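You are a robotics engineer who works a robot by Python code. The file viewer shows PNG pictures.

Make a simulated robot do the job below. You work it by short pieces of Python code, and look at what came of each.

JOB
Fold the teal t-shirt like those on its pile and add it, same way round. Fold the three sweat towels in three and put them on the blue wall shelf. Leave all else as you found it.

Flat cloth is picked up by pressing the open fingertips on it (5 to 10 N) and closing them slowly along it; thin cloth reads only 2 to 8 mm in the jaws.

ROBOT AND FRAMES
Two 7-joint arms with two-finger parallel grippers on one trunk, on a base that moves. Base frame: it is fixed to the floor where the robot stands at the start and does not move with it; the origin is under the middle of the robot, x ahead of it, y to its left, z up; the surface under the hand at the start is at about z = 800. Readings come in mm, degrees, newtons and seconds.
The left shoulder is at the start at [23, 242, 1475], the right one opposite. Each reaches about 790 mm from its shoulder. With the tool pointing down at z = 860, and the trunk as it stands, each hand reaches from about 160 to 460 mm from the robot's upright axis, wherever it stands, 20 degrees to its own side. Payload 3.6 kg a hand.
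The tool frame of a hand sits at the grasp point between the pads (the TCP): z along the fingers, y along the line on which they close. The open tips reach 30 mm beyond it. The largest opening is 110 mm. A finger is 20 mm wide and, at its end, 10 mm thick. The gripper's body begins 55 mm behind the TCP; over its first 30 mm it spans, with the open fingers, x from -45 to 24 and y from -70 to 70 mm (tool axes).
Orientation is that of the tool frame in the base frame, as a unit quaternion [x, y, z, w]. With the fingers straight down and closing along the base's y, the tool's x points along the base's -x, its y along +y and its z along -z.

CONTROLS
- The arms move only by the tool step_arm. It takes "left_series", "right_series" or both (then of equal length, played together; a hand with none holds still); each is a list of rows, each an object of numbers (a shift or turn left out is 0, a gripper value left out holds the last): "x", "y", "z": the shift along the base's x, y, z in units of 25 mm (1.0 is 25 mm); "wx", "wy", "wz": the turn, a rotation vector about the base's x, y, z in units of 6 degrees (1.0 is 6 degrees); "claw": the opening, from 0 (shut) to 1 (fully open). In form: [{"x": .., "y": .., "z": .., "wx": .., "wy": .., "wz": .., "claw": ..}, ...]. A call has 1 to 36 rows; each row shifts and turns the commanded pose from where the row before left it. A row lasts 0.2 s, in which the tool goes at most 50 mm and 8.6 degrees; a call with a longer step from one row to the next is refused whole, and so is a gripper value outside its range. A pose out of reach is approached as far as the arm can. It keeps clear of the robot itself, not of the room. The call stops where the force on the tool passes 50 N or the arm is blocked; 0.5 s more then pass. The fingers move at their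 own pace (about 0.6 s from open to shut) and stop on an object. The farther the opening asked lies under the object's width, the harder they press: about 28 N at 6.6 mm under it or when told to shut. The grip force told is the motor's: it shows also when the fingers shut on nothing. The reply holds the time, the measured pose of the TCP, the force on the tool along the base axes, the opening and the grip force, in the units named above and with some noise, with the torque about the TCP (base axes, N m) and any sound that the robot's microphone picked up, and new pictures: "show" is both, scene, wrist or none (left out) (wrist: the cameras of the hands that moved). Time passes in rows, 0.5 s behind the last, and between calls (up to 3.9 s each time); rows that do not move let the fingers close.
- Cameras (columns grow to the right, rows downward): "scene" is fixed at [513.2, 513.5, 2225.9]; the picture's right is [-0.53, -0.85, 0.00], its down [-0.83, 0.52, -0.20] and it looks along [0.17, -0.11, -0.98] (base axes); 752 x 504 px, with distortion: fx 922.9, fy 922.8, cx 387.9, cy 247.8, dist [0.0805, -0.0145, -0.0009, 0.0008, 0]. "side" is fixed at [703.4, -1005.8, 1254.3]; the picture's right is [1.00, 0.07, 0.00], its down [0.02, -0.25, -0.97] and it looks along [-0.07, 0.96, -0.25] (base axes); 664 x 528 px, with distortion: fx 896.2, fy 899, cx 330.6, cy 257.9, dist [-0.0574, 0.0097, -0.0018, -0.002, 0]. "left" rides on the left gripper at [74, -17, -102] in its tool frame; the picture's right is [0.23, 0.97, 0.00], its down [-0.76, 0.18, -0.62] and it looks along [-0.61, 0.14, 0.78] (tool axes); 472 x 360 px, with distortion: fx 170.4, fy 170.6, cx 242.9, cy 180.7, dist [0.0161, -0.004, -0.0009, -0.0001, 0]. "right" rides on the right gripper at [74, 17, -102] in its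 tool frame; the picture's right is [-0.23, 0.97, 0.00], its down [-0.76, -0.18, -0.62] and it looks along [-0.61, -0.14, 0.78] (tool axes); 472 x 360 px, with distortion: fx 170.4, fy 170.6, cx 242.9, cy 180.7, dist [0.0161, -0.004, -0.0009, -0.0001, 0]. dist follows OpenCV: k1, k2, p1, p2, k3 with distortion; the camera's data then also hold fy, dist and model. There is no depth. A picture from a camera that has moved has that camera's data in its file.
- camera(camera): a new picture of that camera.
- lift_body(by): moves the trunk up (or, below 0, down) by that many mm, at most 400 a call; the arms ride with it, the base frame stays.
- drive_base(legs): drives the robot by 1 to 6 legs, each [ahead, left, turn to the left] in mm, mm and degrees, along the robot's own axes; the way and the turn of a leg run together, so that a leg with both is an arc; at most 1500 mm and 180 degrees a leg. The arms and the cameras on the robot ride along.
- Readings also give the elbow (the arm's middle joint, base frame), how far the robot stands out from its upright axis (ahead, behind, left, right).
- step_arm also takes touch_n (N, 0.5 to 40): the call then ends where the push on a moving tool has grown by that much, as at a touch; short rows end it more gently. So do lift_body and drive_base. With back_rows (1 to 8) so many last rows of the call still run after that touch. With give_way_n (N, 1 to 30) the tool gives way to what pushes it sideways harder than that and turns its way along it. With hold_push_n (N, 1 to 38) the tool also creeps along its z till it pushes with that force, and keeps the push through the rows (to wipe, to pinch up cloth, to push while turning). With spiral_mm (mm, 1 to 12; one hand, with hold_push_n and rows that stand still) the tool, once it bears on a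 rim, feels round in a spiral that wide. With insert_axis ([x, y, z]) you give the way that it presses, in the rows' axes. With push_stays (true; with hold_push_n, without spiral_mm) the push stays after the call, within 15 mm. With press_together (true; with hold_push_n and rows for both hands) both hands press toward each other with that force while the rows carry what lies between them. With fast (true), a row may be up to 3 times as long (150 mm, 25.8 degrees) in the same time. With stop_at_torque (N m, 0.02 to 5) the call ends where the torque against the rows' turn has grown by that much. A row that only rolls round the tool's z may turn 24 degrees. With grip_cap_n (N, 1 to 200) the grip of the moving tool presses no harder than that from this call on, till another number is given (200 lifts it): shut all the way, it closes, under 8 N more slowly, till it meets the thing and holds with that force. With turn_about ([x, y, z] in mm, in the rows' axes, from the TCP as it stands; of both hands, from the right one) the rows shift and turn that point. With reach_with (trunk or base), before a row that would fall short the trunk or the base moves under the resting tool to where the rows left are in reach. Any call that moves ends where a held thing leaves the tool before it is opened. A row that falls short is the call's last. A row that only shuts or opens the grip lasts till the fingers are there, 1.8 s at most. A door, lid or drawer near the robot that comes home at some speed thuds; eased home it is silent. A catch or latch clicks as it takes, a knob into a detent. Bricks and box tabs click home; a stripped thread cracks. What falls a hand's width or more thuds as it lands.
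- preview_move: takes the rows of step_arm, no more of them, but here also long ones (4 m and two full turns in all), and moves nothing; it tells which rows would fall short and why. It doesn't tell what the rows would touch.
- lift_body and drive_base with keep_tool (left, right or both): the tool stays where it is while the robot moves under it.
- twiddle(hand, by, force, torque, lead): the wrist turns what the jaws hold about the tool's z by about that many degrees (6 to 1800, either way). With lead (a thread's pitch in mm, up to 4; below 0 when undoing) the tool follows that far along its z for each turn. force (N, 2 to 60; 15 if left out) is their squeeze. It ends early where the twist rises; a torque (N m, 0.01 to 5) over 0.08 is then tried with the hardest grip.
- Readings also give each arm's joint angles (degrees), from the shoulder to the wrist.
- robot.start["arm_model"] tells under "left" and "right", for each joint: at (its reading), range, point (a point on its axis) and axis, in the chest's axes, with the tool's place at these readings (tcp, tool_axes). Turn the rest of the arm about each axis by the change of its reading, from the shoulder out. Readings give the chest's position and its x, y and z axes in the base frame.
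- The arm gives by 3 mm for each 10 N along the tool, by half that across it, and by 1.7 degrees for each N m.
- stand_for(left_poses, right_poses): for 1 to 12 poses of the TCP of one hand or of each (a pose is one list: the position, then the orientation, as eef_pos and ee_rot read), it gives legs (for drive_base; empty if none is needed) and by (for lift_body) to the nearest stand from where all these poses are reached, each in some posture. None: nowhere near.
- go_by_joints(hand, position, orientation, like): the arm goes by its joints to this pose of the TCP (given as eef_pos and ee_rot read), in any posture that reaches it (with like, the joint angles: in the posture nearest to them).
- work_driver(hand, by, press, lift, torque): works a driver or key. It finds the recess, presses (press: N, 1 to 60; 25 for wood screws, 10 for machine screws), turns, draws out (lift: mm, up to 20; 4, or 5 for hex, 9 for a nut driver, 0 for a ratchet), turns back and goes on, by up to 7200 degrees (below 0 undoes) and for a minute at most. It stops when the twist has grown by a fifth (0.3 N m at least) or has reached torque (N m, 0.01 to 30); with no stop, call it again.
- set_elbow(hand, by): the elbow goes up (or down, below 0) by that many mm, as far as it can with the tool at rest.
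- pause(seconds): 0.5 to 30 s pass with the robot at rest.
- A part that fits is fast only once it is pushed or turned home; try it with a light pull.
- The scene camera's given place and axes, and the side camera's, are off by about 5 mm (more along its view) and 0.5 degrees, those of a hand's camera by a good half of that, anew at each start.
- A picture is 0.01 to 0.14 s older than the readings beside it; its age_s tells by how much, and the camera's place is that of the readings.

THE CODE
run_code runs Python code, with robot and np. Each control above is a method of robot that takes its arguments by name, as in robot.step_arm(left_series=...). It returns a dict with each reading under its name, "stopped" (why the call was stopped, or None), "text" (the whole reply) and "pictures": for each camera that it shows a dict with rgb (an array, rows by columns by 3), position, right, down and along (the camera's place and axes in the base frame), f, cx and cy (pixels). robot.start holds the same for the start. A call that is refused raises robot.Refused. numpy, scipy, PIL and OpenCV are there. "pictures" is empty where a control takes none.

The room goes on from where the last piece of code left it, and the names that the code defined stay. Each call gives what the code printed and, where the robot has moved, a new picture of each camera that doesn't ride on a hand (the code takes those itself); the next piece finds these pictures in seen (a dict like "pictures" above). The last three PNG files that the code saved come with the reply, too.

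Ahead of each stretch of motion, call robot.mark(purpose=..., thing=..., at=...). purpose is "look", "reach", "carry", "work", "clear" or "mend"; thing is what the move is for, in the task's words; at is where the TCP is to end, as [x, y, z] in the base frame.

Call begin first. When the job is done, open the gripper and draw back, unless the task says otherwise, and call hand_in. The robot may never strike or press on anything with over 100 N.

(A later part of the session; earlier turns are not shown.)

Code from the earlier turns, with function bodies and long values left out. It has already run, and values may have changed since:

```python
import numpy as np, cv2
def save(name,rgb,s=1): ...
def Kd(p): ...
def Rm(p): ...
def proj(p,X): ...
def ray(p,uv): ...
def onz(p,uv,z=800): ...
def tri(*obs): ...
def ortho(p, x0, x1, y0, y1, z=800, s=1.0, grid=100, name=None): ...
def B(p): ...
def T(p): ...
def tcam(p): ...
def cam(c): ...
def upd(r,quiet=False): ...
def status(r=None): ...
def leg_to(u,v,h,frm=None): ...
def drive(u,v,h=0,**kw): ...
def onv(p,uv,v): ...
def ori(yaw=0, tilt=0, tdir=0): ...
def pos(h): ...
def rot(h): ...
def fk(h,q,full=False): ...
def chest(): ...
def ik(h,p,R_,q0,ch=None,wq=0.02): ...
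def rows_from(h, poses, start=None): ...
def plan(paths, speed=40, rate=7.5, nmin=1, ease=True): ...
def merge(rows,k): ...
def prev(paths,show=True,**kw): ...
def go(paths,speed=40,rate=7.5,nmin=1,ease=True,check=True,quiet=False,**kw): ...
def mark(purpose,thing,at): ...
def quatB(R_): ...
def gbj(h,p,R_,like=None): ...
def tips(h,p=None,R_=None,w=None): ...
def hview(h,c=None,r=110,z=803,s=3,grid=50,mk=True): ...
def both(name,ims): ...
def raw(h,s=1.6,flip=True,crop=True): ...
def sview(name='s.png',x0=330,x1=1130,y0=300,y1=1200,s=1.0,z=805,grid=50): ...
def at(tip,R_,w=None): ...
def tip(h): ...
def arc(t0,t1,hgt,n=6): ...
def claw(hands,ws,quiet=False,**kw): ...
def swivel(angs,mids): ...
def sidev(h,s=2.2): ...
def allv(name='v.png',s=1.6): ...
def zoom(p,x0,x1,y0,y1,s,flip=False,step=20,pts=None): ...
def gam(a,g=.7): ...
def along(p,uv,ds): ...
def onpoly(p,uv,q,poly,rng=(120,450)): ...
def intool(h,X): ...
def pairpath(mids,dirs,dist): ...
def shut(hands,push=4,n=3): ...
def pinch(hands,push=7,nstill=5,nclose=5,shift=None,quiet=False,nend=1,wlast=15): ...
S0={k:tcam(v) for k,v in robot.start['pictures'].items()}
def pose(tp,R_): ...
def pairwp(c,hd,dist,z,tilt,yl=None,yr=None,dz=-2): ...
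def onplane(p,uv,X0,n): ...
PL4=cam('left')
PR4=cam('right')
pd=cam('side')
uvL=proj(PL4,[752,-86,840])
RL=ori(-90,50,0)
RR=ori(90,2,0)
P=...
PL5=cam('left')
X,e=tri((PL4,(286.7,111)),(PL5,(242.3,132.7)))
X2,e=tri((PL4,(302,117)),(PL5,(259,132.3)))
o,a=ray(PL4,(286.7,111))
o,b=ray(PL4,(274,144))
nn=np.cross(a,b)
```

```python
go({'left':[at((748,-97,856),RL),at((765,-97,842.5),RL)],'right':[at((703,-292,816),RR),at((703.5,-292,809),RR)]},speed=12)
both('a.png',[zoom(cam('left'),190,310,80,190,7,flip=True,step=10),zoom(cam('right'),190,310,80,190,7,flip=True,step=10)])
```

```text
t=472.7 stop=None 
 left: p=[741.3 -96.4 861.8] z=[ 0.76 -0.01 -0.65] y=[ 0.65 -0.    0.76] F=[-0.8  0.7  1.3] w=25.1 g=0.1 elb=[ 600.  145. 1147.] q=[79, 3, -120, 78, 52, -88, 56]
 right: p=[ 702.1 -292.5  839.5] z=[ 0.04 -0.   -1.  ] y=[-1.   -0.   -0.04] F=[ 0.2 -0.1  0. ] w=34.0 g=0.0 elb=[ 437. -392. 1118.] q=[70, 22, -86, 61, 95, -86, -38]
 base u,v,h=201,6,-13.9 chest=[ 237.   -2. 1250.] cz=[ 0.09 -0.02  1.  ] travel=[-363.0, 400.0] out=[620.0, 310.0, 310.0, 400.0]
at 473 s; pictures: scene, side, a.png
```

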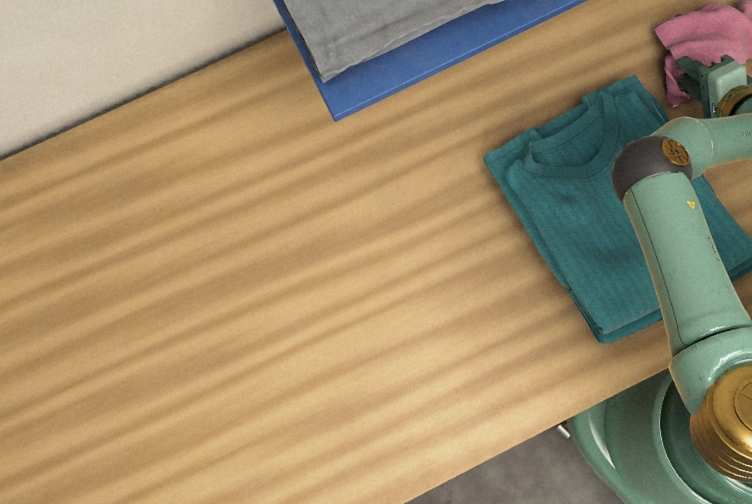

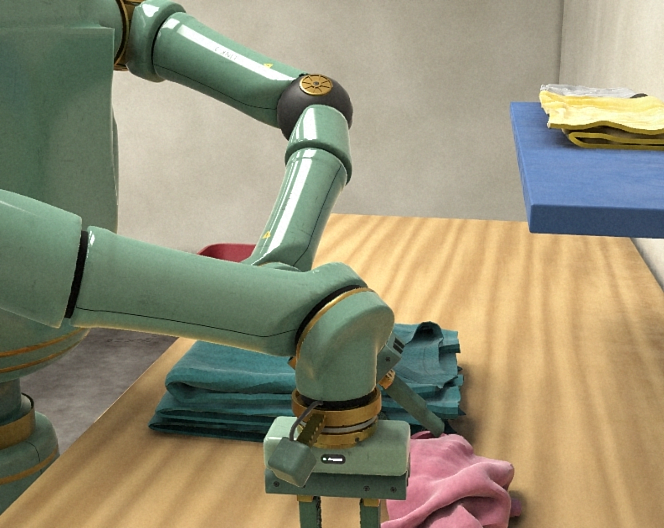

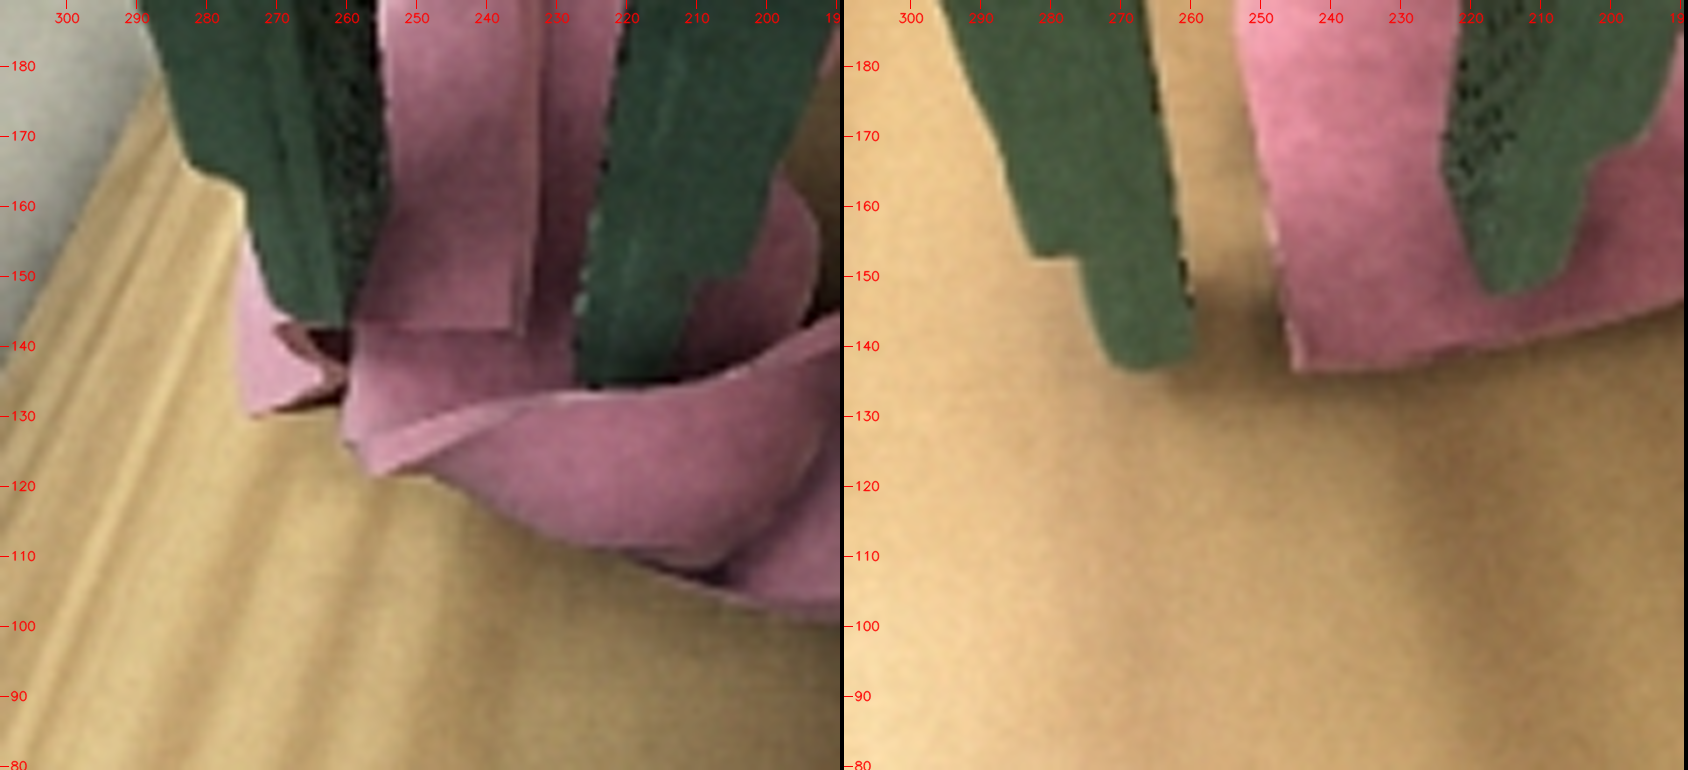

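```python
p=cam('left')
for v in (-83,-86,-89,-92): 
    Y=onv(p,(235.3,142.3),v); print(v,Y.round(1),intool('left',Y))
for z in (836,840,844):
    Y=onz(p,(235.3,142.3),z); print(z,Y.round(1),intool('left',Y))
print(proj(p,tip('left')+np.array([0,10,0])))
both('a.png',[zoom(cam('side'),380,480,390,480,9,step=10),zoom(cam('scene'),640,740,10,115,8,step=10)])
```

```text
-83 [753. -83. 839.] [13.5 -9.9 -6.4]
-86 [758. -86. 835.] [10.6 -9.7 -0. ]
-89 [763. -89. 832.] [ 7.6 -8.8  5.7]
-92 [767. -92. 828.] [ 4.6 -9.2 11.4]
836 [756.9 -85.5 836. ] [11.  -9.7 -1.5]
840 [751.6 -82.2 840. ] [ 14.3 -10.1  -8.2]
844 [746.2 -79.  844. ] [ 17.5 -10.4 -14.9]
[246.27952548 145.01865427]
at 473 s; pictures: a.png
```

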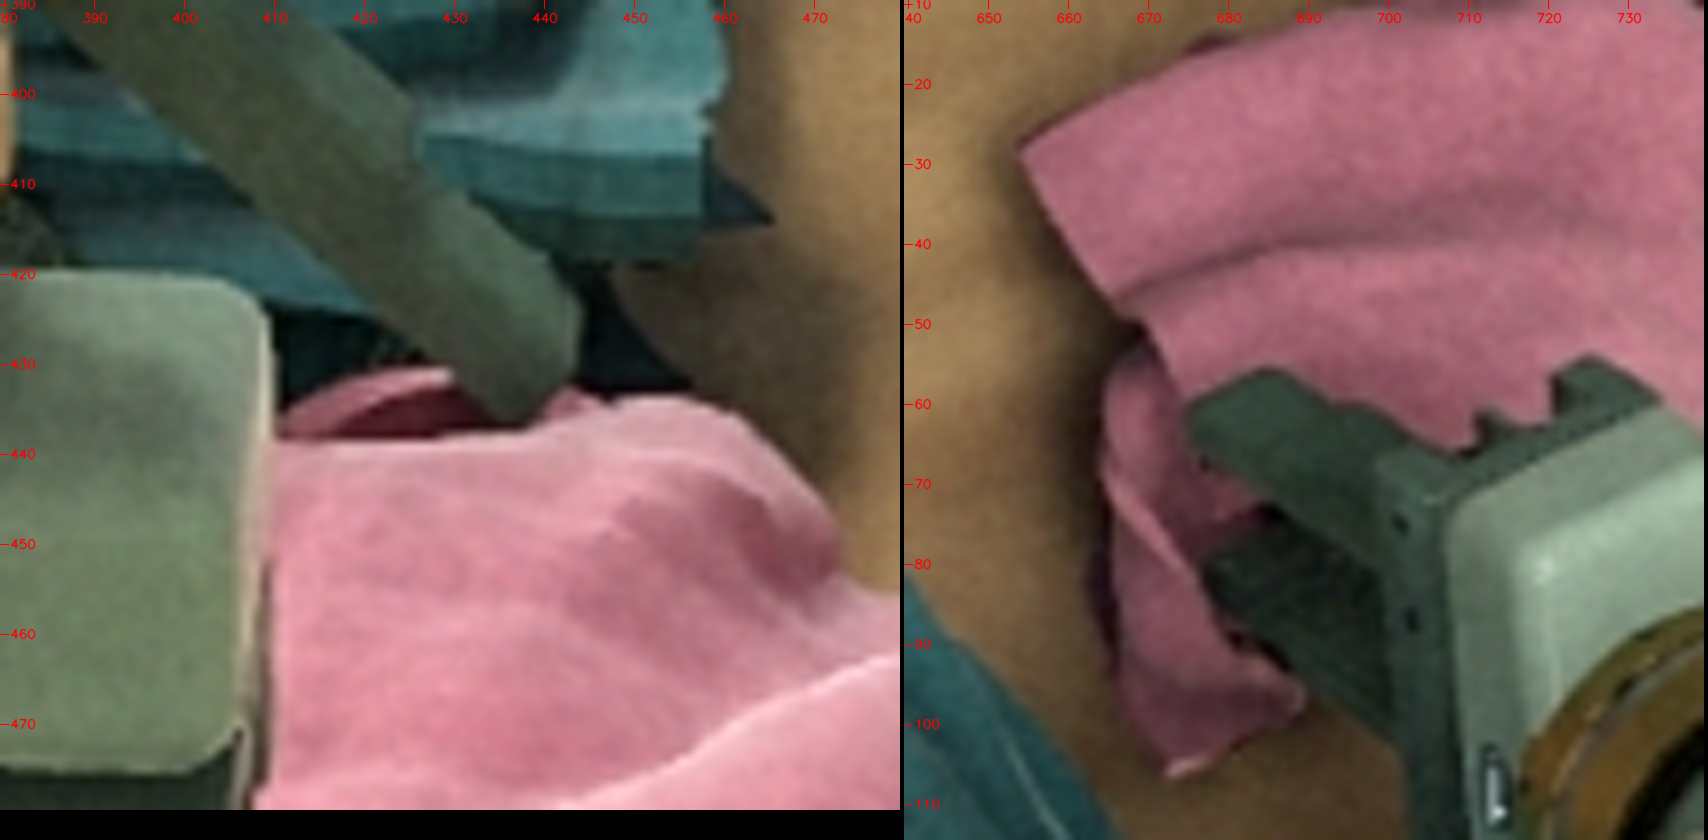

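```python
d=B([3,1.5,0])/25
upd(robot.step_arm(left_series=[dict(x=float(d[0]),y=float(d[1]),z=0.0,claw=14/110),dict(claw=0.0)]),True)
r=pinch(['right'],push=6,nstill=4,nclose=4,wlast=14,nend=2,shift={'right':[6,0,0]})
both('a.png',[zoom(cam('left'),200,290,100,180,8,flip=True,step=10),zoom(cam('right'),200,290,100,180,8,flip=True,step=10)])
```

```text
t=480.2 stop=None 
 left: p=[744.  -94.7 861.5] z=[ 0.77 -0.01 -0.64] y=[0.64 0.   0.77] F=[-0.6  0.7  1.3] w=5.7 g=4.4 elb=[ 600.  146. 1147.] q=[79, 3, -121, 78, 52, -88, 56]
 right: p=[ 708.3 -292.   831.8] z=[ 0.04  0.   -1.  ] y=[-1.   -0.   -0.04] F=[-1.5  0.6  5.4] w=3.2 g=6.1 elb=[ 442. -383. 1114.] q=[69, 20, -85, 57, 94, -84, -40]
 base u,v,h=201,6,-13.9 chest=[ 236.   -2. 1250.] cz=[ 0.09 -0.02  1.  ] travel=[-363.0, 400.0] out=[620.0, 310.0, 310.0, 390.0]
at 480 s; pictures: scene, side, a.png
```

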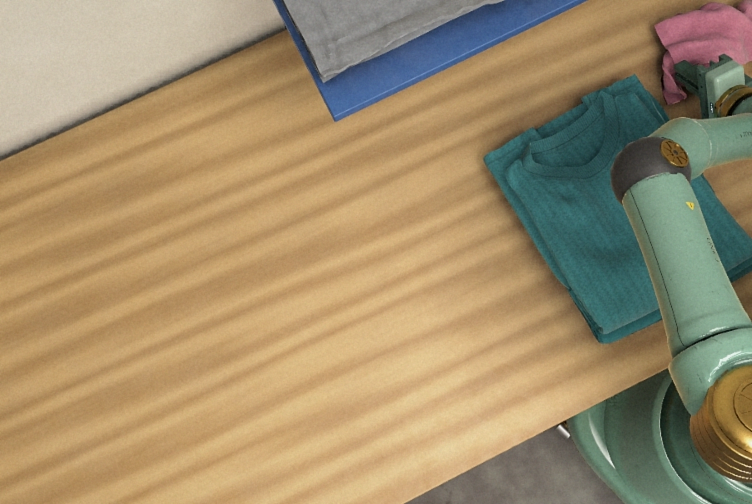

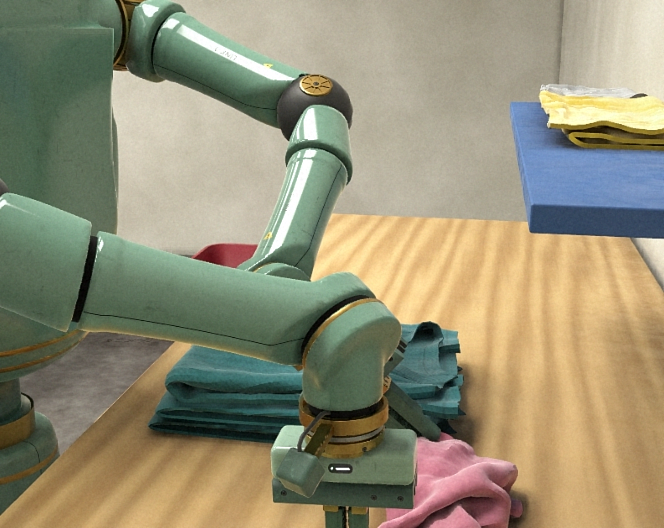

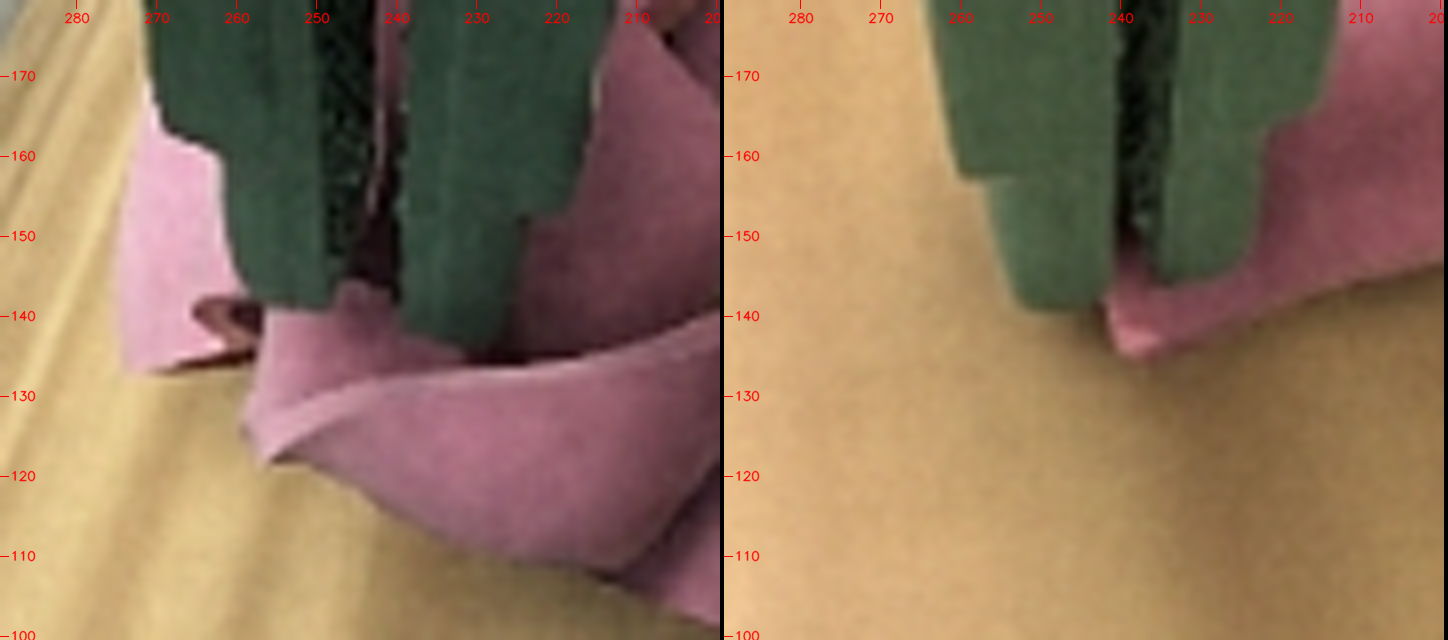

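```python
mark('carry','pink sweat towel',(640,-80,1330))
go({'left':[at((758,-95,862),RL),at((735,-92,915),ori(-92,40,0))],'right':[at((709,-292,830),RR),at((705,-296,900),ori(88,10,0))]},speed=18)
both('a.png',[zoom(cam('left'),160,320,40,180,5,flip=True,step=10),zoom(cam('right'),160,320,40,180,5,flip=True,step=10)])
save('b.png',zoom(cam('side'),300,560,330,528,5,step=20))
```

```text
t=482.2 stop=None 
 left: p=[716.5 -91.9 938.4] z=[ 0.64  0.   -0.77] y=[ 0.77 -0.03  0.64] F=[-0.2  0.6  0.7] w=5.4 g=4.1 elb=[ 619.  170. 1203.] q=[89, 8, -113, 93, 71, -95, 51]
 right: p=[ 700.6 -295.6  927.6] z=[ 0.17 -0.   -0.98] y=[-0.98  0.04 -0.17] F=[ 0.3 -0.1 -0.3] w=3.5 g=6.7 elb=[ 420. -440. 1156.] q=[76, 31, -84, 82, 94, -90, -24]
 base u,v,h=201,6,-13.9 chest=[ 237.   -2. 1250.] cz=[ 0.09 -0.02  1.  ] travel=[-363.0, 400.0] out=[610.0, 310.0, 330.0, 450.0]
at 482 s; pictures: scene, side, a.png, b.png
```

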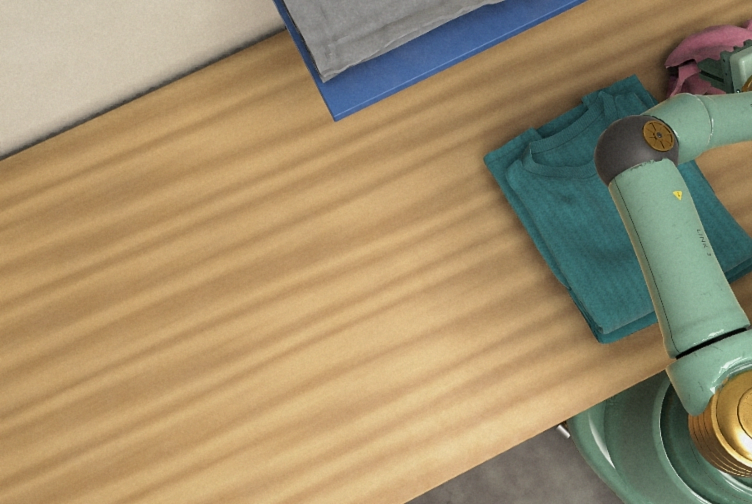

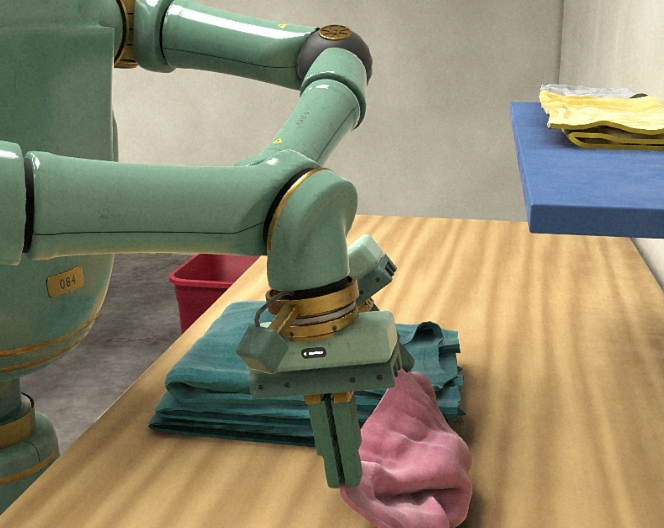

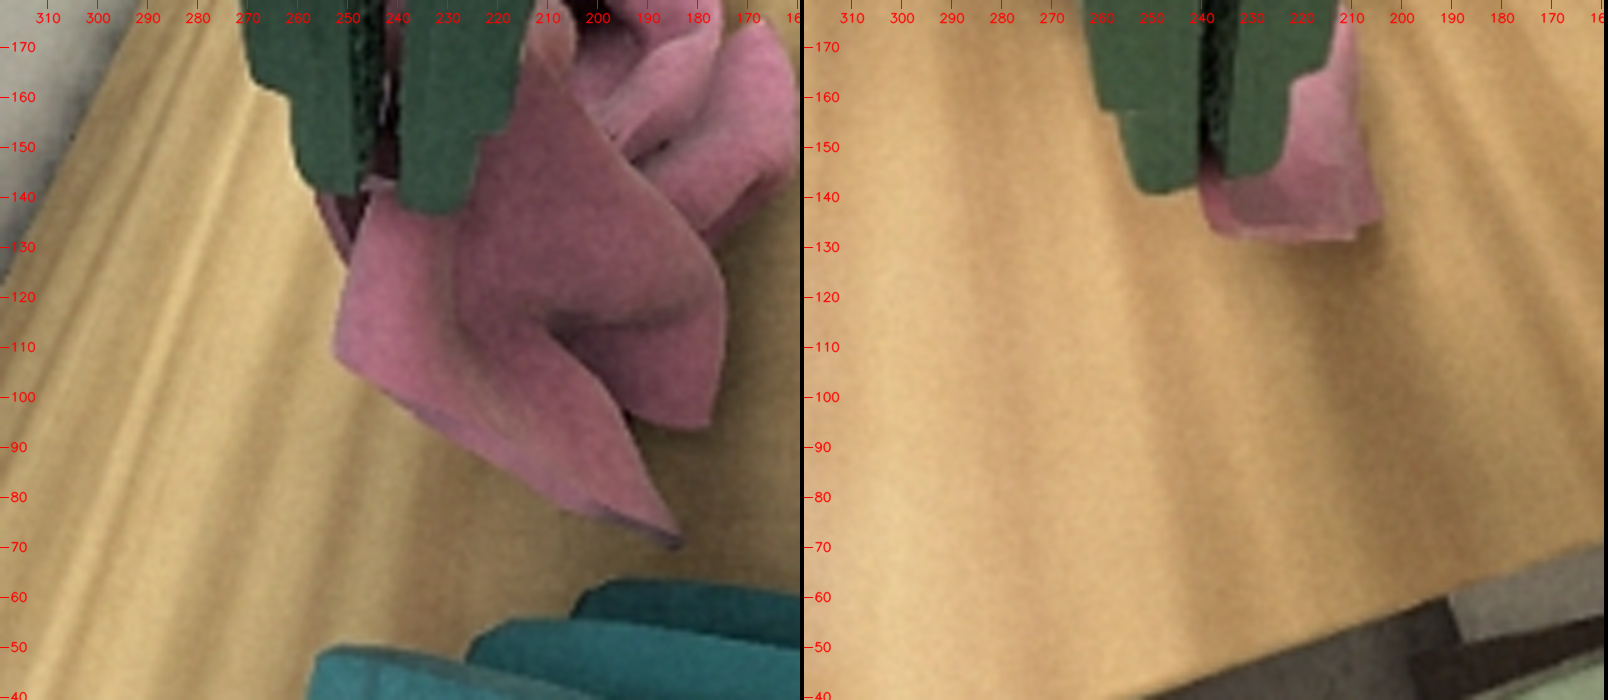

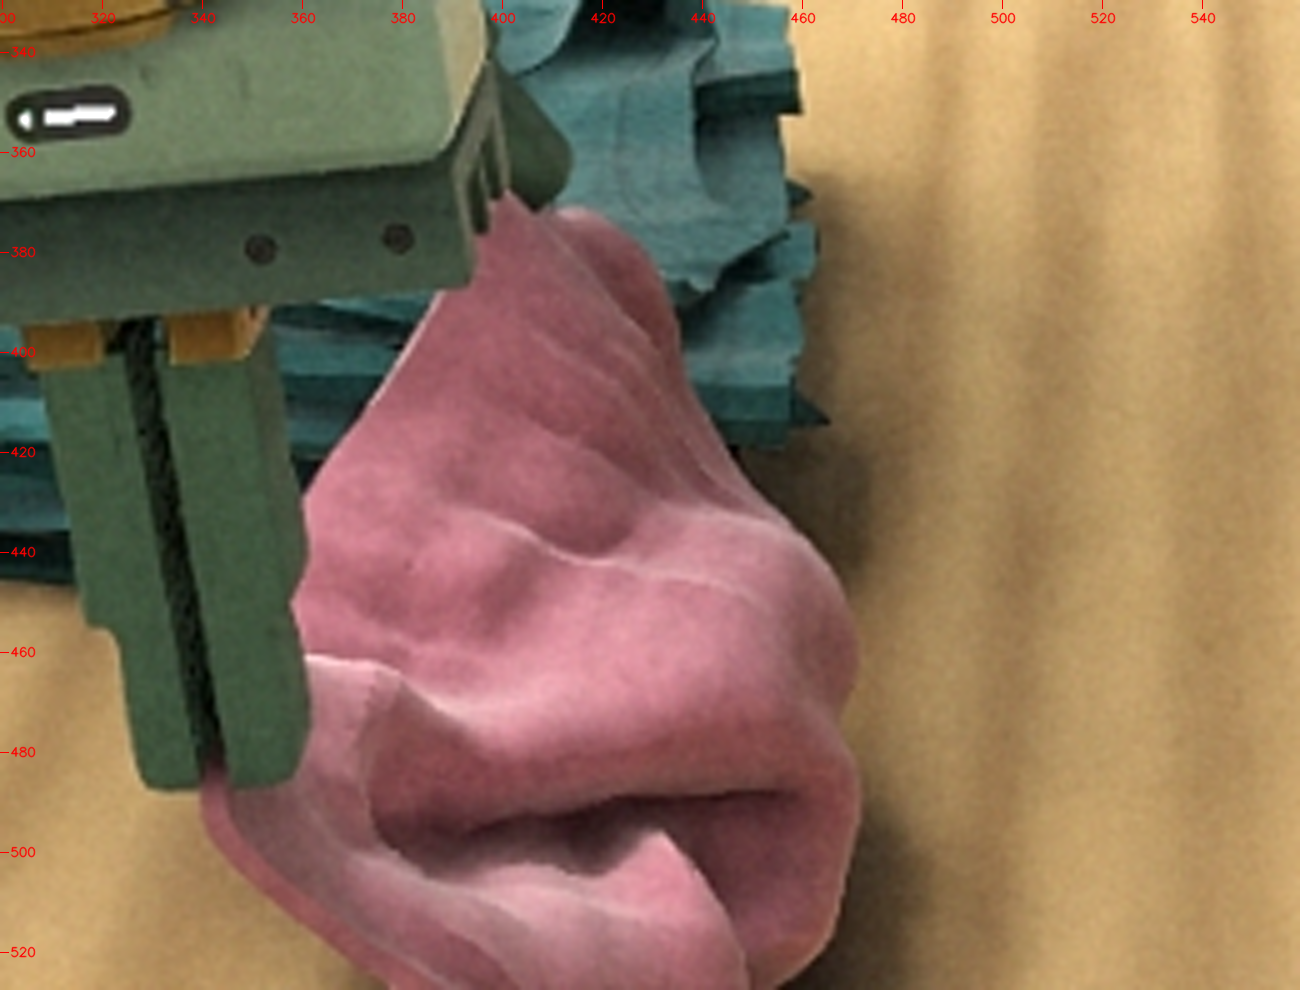

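```python
mark('mend','pink sweat towel, second layer caught',(660,-150,960))
go({'left':[at((738,-97,885),ori(-92,40,0)),at((733,-97,880),ori(-92,40,0),26)]},speed=14,nmin=4,quiet=True)
P={'left':[at((700,-97,915),ori(-100,28,0),30),at((670,-115,950),ori(-120,10,0),33),at((655,-140,950),ori(-140,0,0),33)],
   'right':[at((665,-297,860),ori(78,10,0)),at((570,-297,838),ori(55,8,0)),at((470,-297,835),ori(38,0,0))]}
go(P,speed=25)
both('a.png',[hview('left',c=(660,-180),r=170,s=2.5,z=810),hview('right',c=(580,-240),r=170,s=2.5,z=810)])
both('b.png',[raw('left',2),raw('right',2)])
```

```text
t=486.1 stop=None 
 left: p=[ 655.4 -140.2  980.7] z=[-0. -0. -1.] y=[ 0.64 -0.77  0.  ] F=[ 0.3 -0.3  0.6] w=32.1 g=0.0 elb=[ 615.  145. 1211.] q=[89, 4, -96, 77, 116, -99, -22]
 right: p=[ 469.5 -297.7  864.8] z=[ 0.  0. -1.] y=[-0.62  0.79 -0.  ] F=[ 0.3  0.  -0.1] w=3.2 g=6.3 elb=[ 299. -516. 1140.] q=[63, 56, -93, 123, 84, -91, 46]
 base u,v,h=201,6,-13.9 chest=[ 237.   -2. 1250.] cz=[ 0.09 -0.02  1.  ] travel=[-363.0, 400.0] out=[540.0, 310.0, 300.0, 540.0]
at 486 s; pictures: scene, side, a.png, b.png
```

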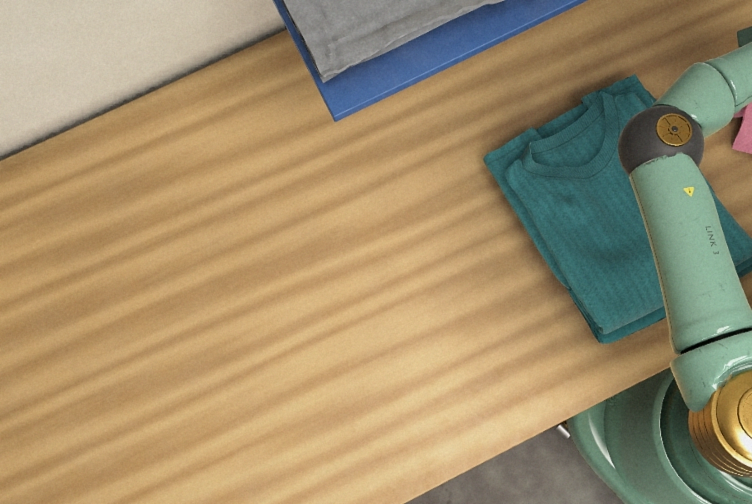

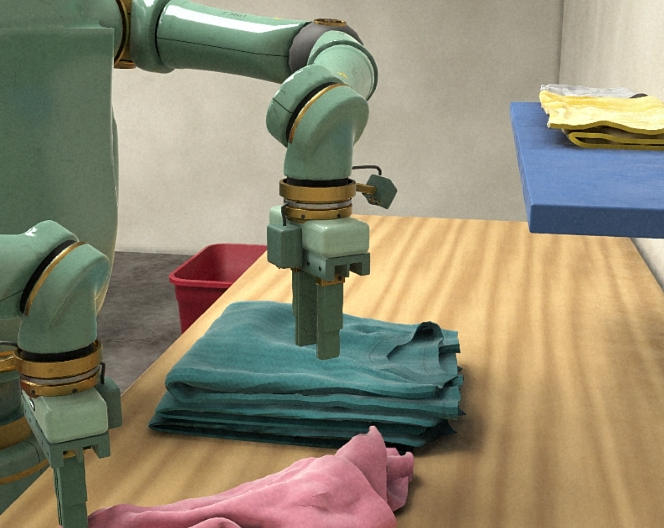

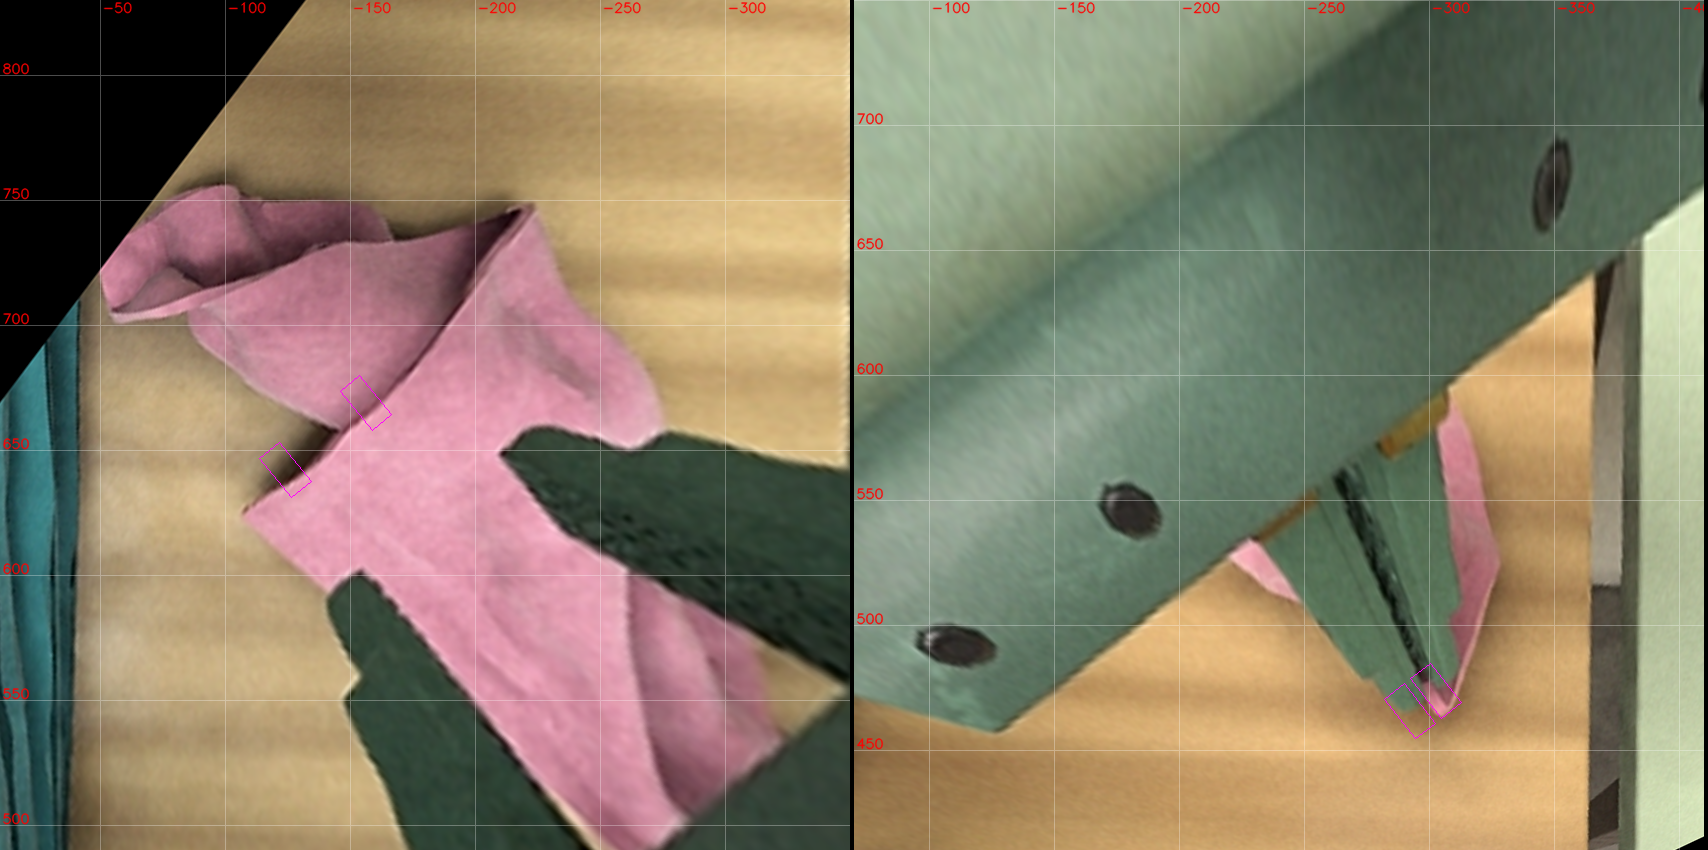

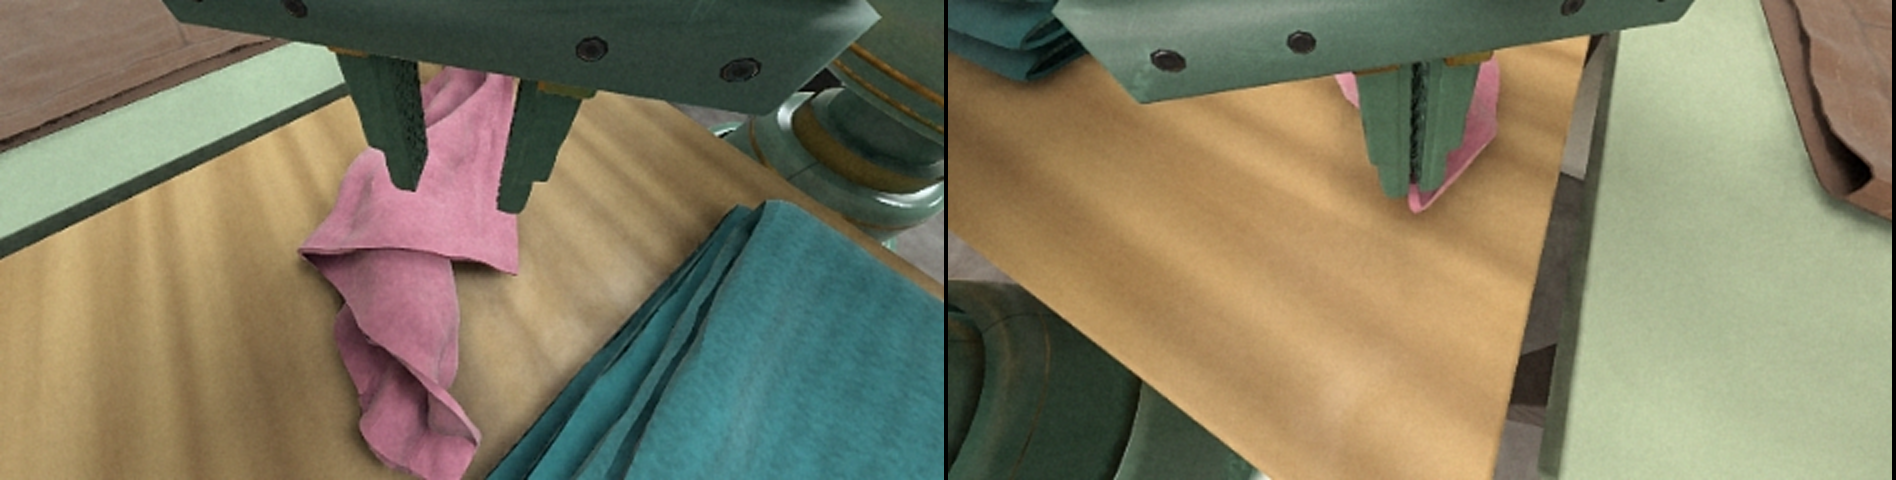

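```python
mark('reach','pink sweat towel corner',(619,-120,836))
RL=ori(-132,3,-42)
go({'left':[at((628,-124,880),RL,33),at((619,-120.5,826),RL,33)]},speed=30)
both('a.png',[hview('left',c=(625,-125),r=60,s=6,z=805),zoom(cam('left'),180,300,80,190,6.5,flip=True,step=10)])
```

```text
t=487.9 stop=None 
 left: p=[ 618.2 -119.3  855.6] z=[ 0.04 -0.03 -1.  ] y=[ 0.74 -0.67  0.05] F=[0.5 0.2 0.8] w=32.1 g=0.1 elb=[ 601.  160. 1141.] q=[77, 6, -104, 81, 95, -84, -13]
 right: p=[ 469.8 -297.8  864.8] z=[ 0. -0. -1.] y=[-0.62  0.79 -0.  ] F=[0.4 0.  0.1] w=3.2 g=6.6 elb=[ 300. -516. 1140.] q=[63, 56, -93, 123, 84, -91, 46]
 base u,v,h=201,6,-13.9 chest=[ 237.   -2. 1250.] cz=[ 0.09 -0.02  1.  ] travel=[-363.0, 400.0] out=[490.0, 310.0, 310.0, 540.0]
at 488 s; pictures: scene, side, a.png
```

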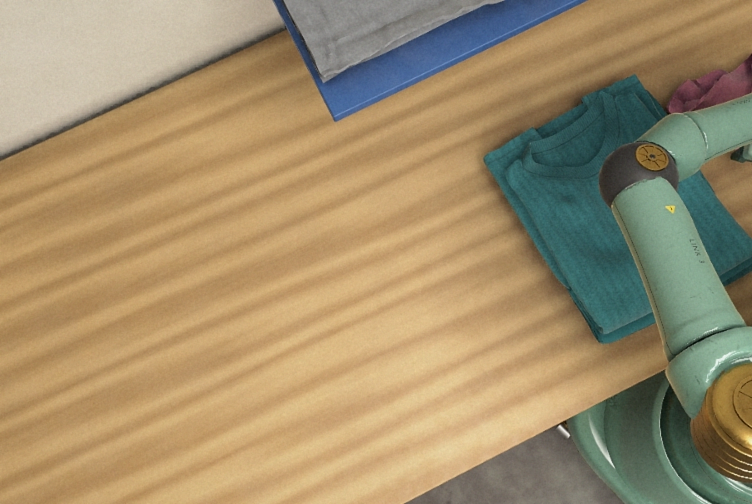

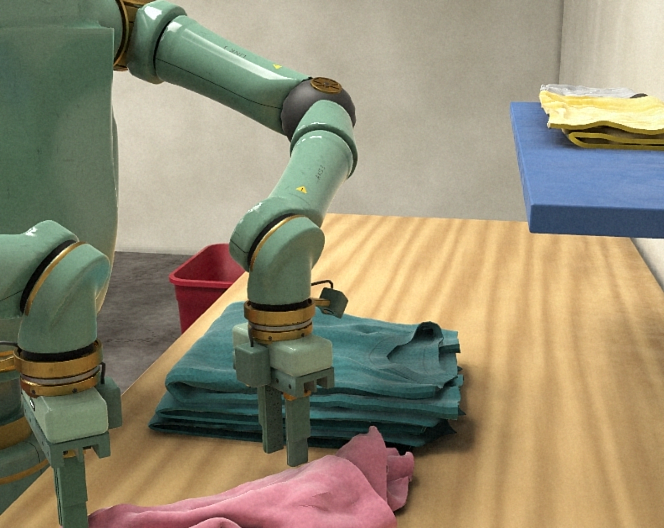

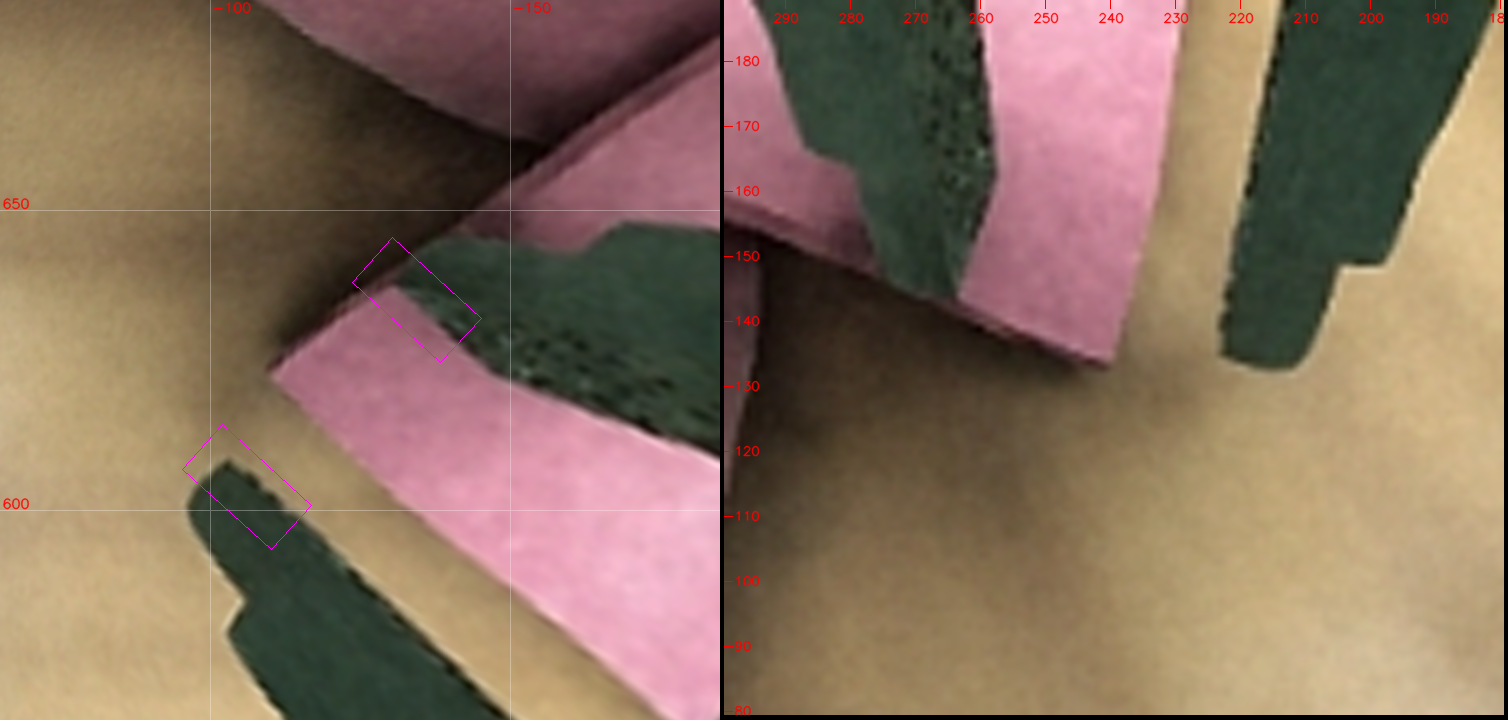

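```python
status()
```

```text
t=487.9 stop=None 
 left: p=[ 618.2 -119.3  855.6] z=[ 0.04 -0.03 -1.  ] y=[ 0.74 -0.67  0.05] F=[0.5 0.2 0.8] w=32.1 g=0.1 elb=[ 601.  160. 1141.] q=[77, 6, -104, 81, 95, -84, -13]
 right: p=[ 469.8 -297.8  864.8] z=[ 0. -0. -1.] y=[-0.62  0.79 -0.  ] F=[0.4 0.  0.1] w=3.2 g=6.6 elb=[ 300. -516. 1140.] q=[63, 56, -93, 123, 84, -91, 46]
 base u,v,h=201,6,-13.9 chest=[ 237.   -2. 1250.] cz=[ 0.09 -0.02  1.  ] travel=[-363.0, 400.0] out=[490.0, 310.0, 310.0, 540.0]
at 488 s; pictures: none, as the robot has not moved
```

```python
both('a.png',[hview('left',c=(618,-120),r=90,z=805,s=4),raw('left',s=1.8)])
sview('s.png',330,1130,-420,400,s=1.1)
save('side.png',cv2.resize(cam('side')['rgb'],None,fx=1.4,fy=1.4))
```

```text
at 488 s; pictures: a.png, s.png, side.png
```

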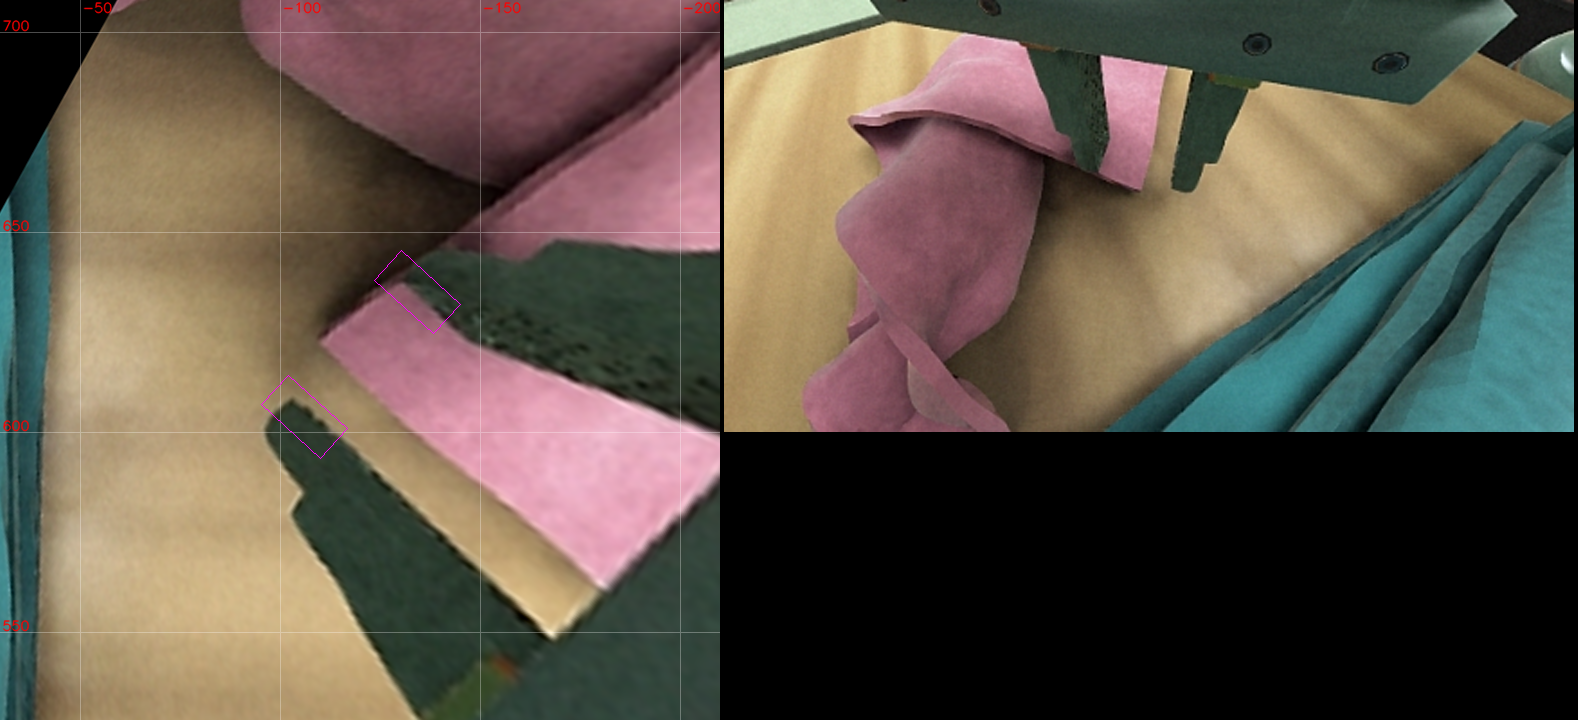

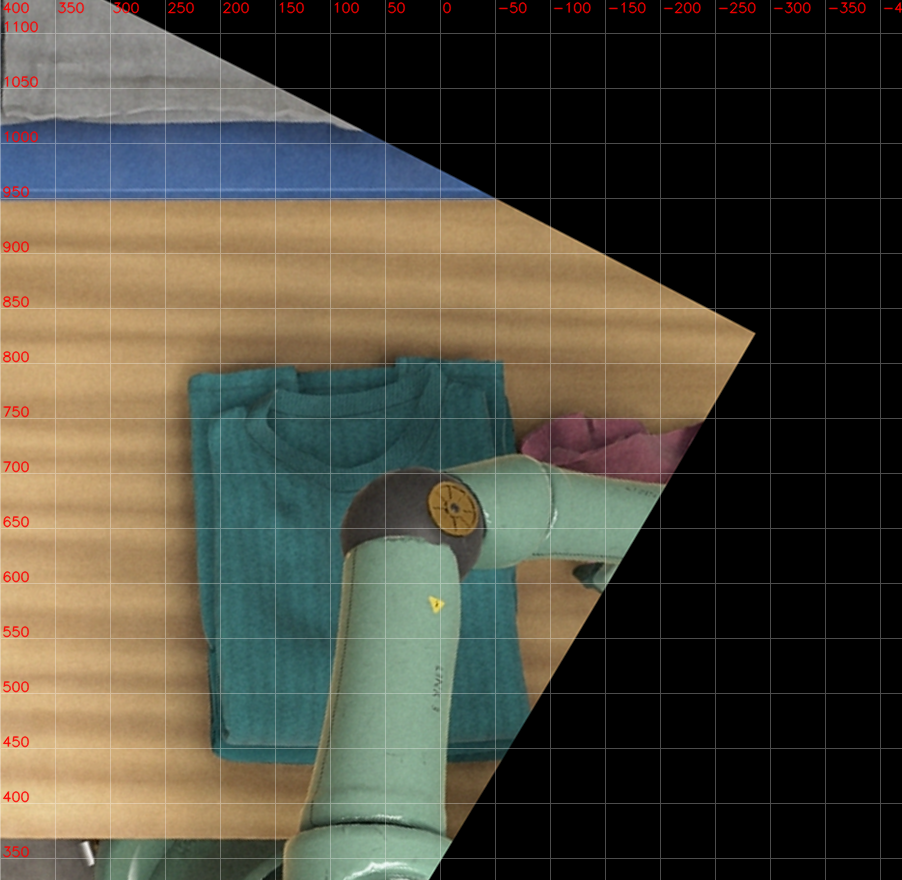

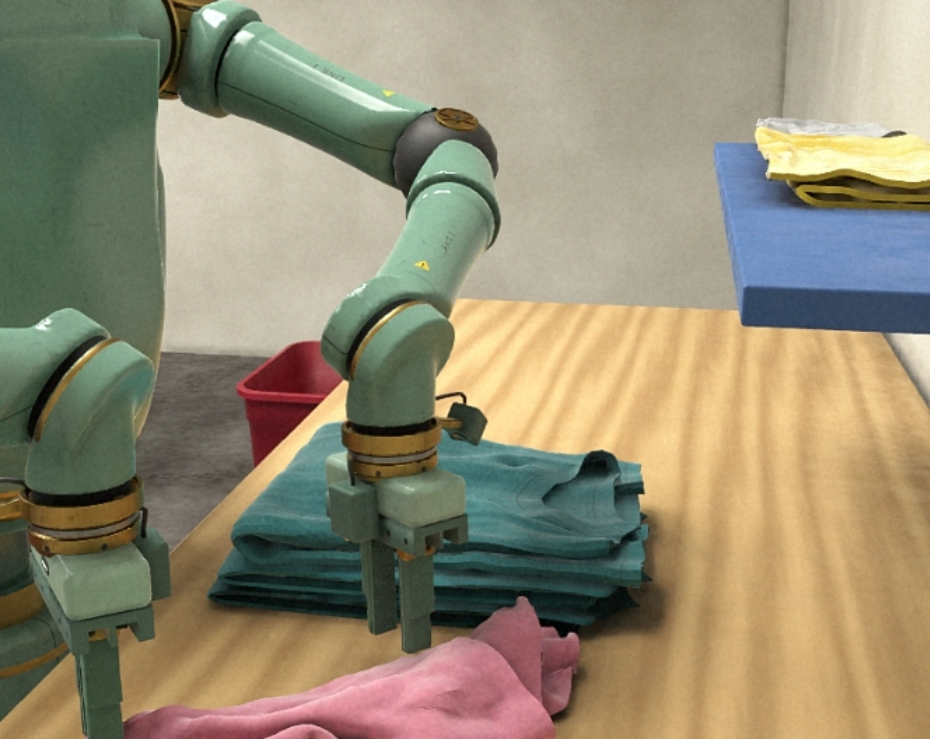

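```python
RL=ori(-132,3,-42)
mark('reach','pink towel corner',(613,-127,835))
go({'left':[at((613,-127,812),RL,32)]},speed=15,quiet=True)
pinch(['left'],push=6,nstill=4,nclose=4,wlast=14,nend=2,shift={'left':[4.5,-4,0]})
both('a.png',[raw('left',s=1.8),raw('right',s=1.8)])
```

```text
t=491.1 stop=None 
 left: p=[ 616.  -130.4  834.4] z=[ 0.04 -0.04 -1.  ] y=[ 0.75 -0.66  0.05] F=[-0.4  1.3  5.1] w=0.0 g=18.4 elb=[ 592.  146. 1126.] q=[74, 3, -104, 76, 93, -82, -15]
 right: p=[ 469.6 -297.4  864.8] z=[ 0. -0. -1.] y=[-0.62  0.79 -0.  ] F=[0.2 0.  0. ] w=3.2 g=6.0 elb=[ 300. -516. 1139.] q=[63, 56, -93, 123, 84, -91, 46]
 base u,v,h=201,6,-13.9 chest=[ 237.   -2. 1250.] cz=[ 0.09 -0.02  1.  ] travel=[-363.0, 400.0] out=[490.0, 310.0, 300.0, 540.0]
at 491 s; pictures: scene, side, a.png
```

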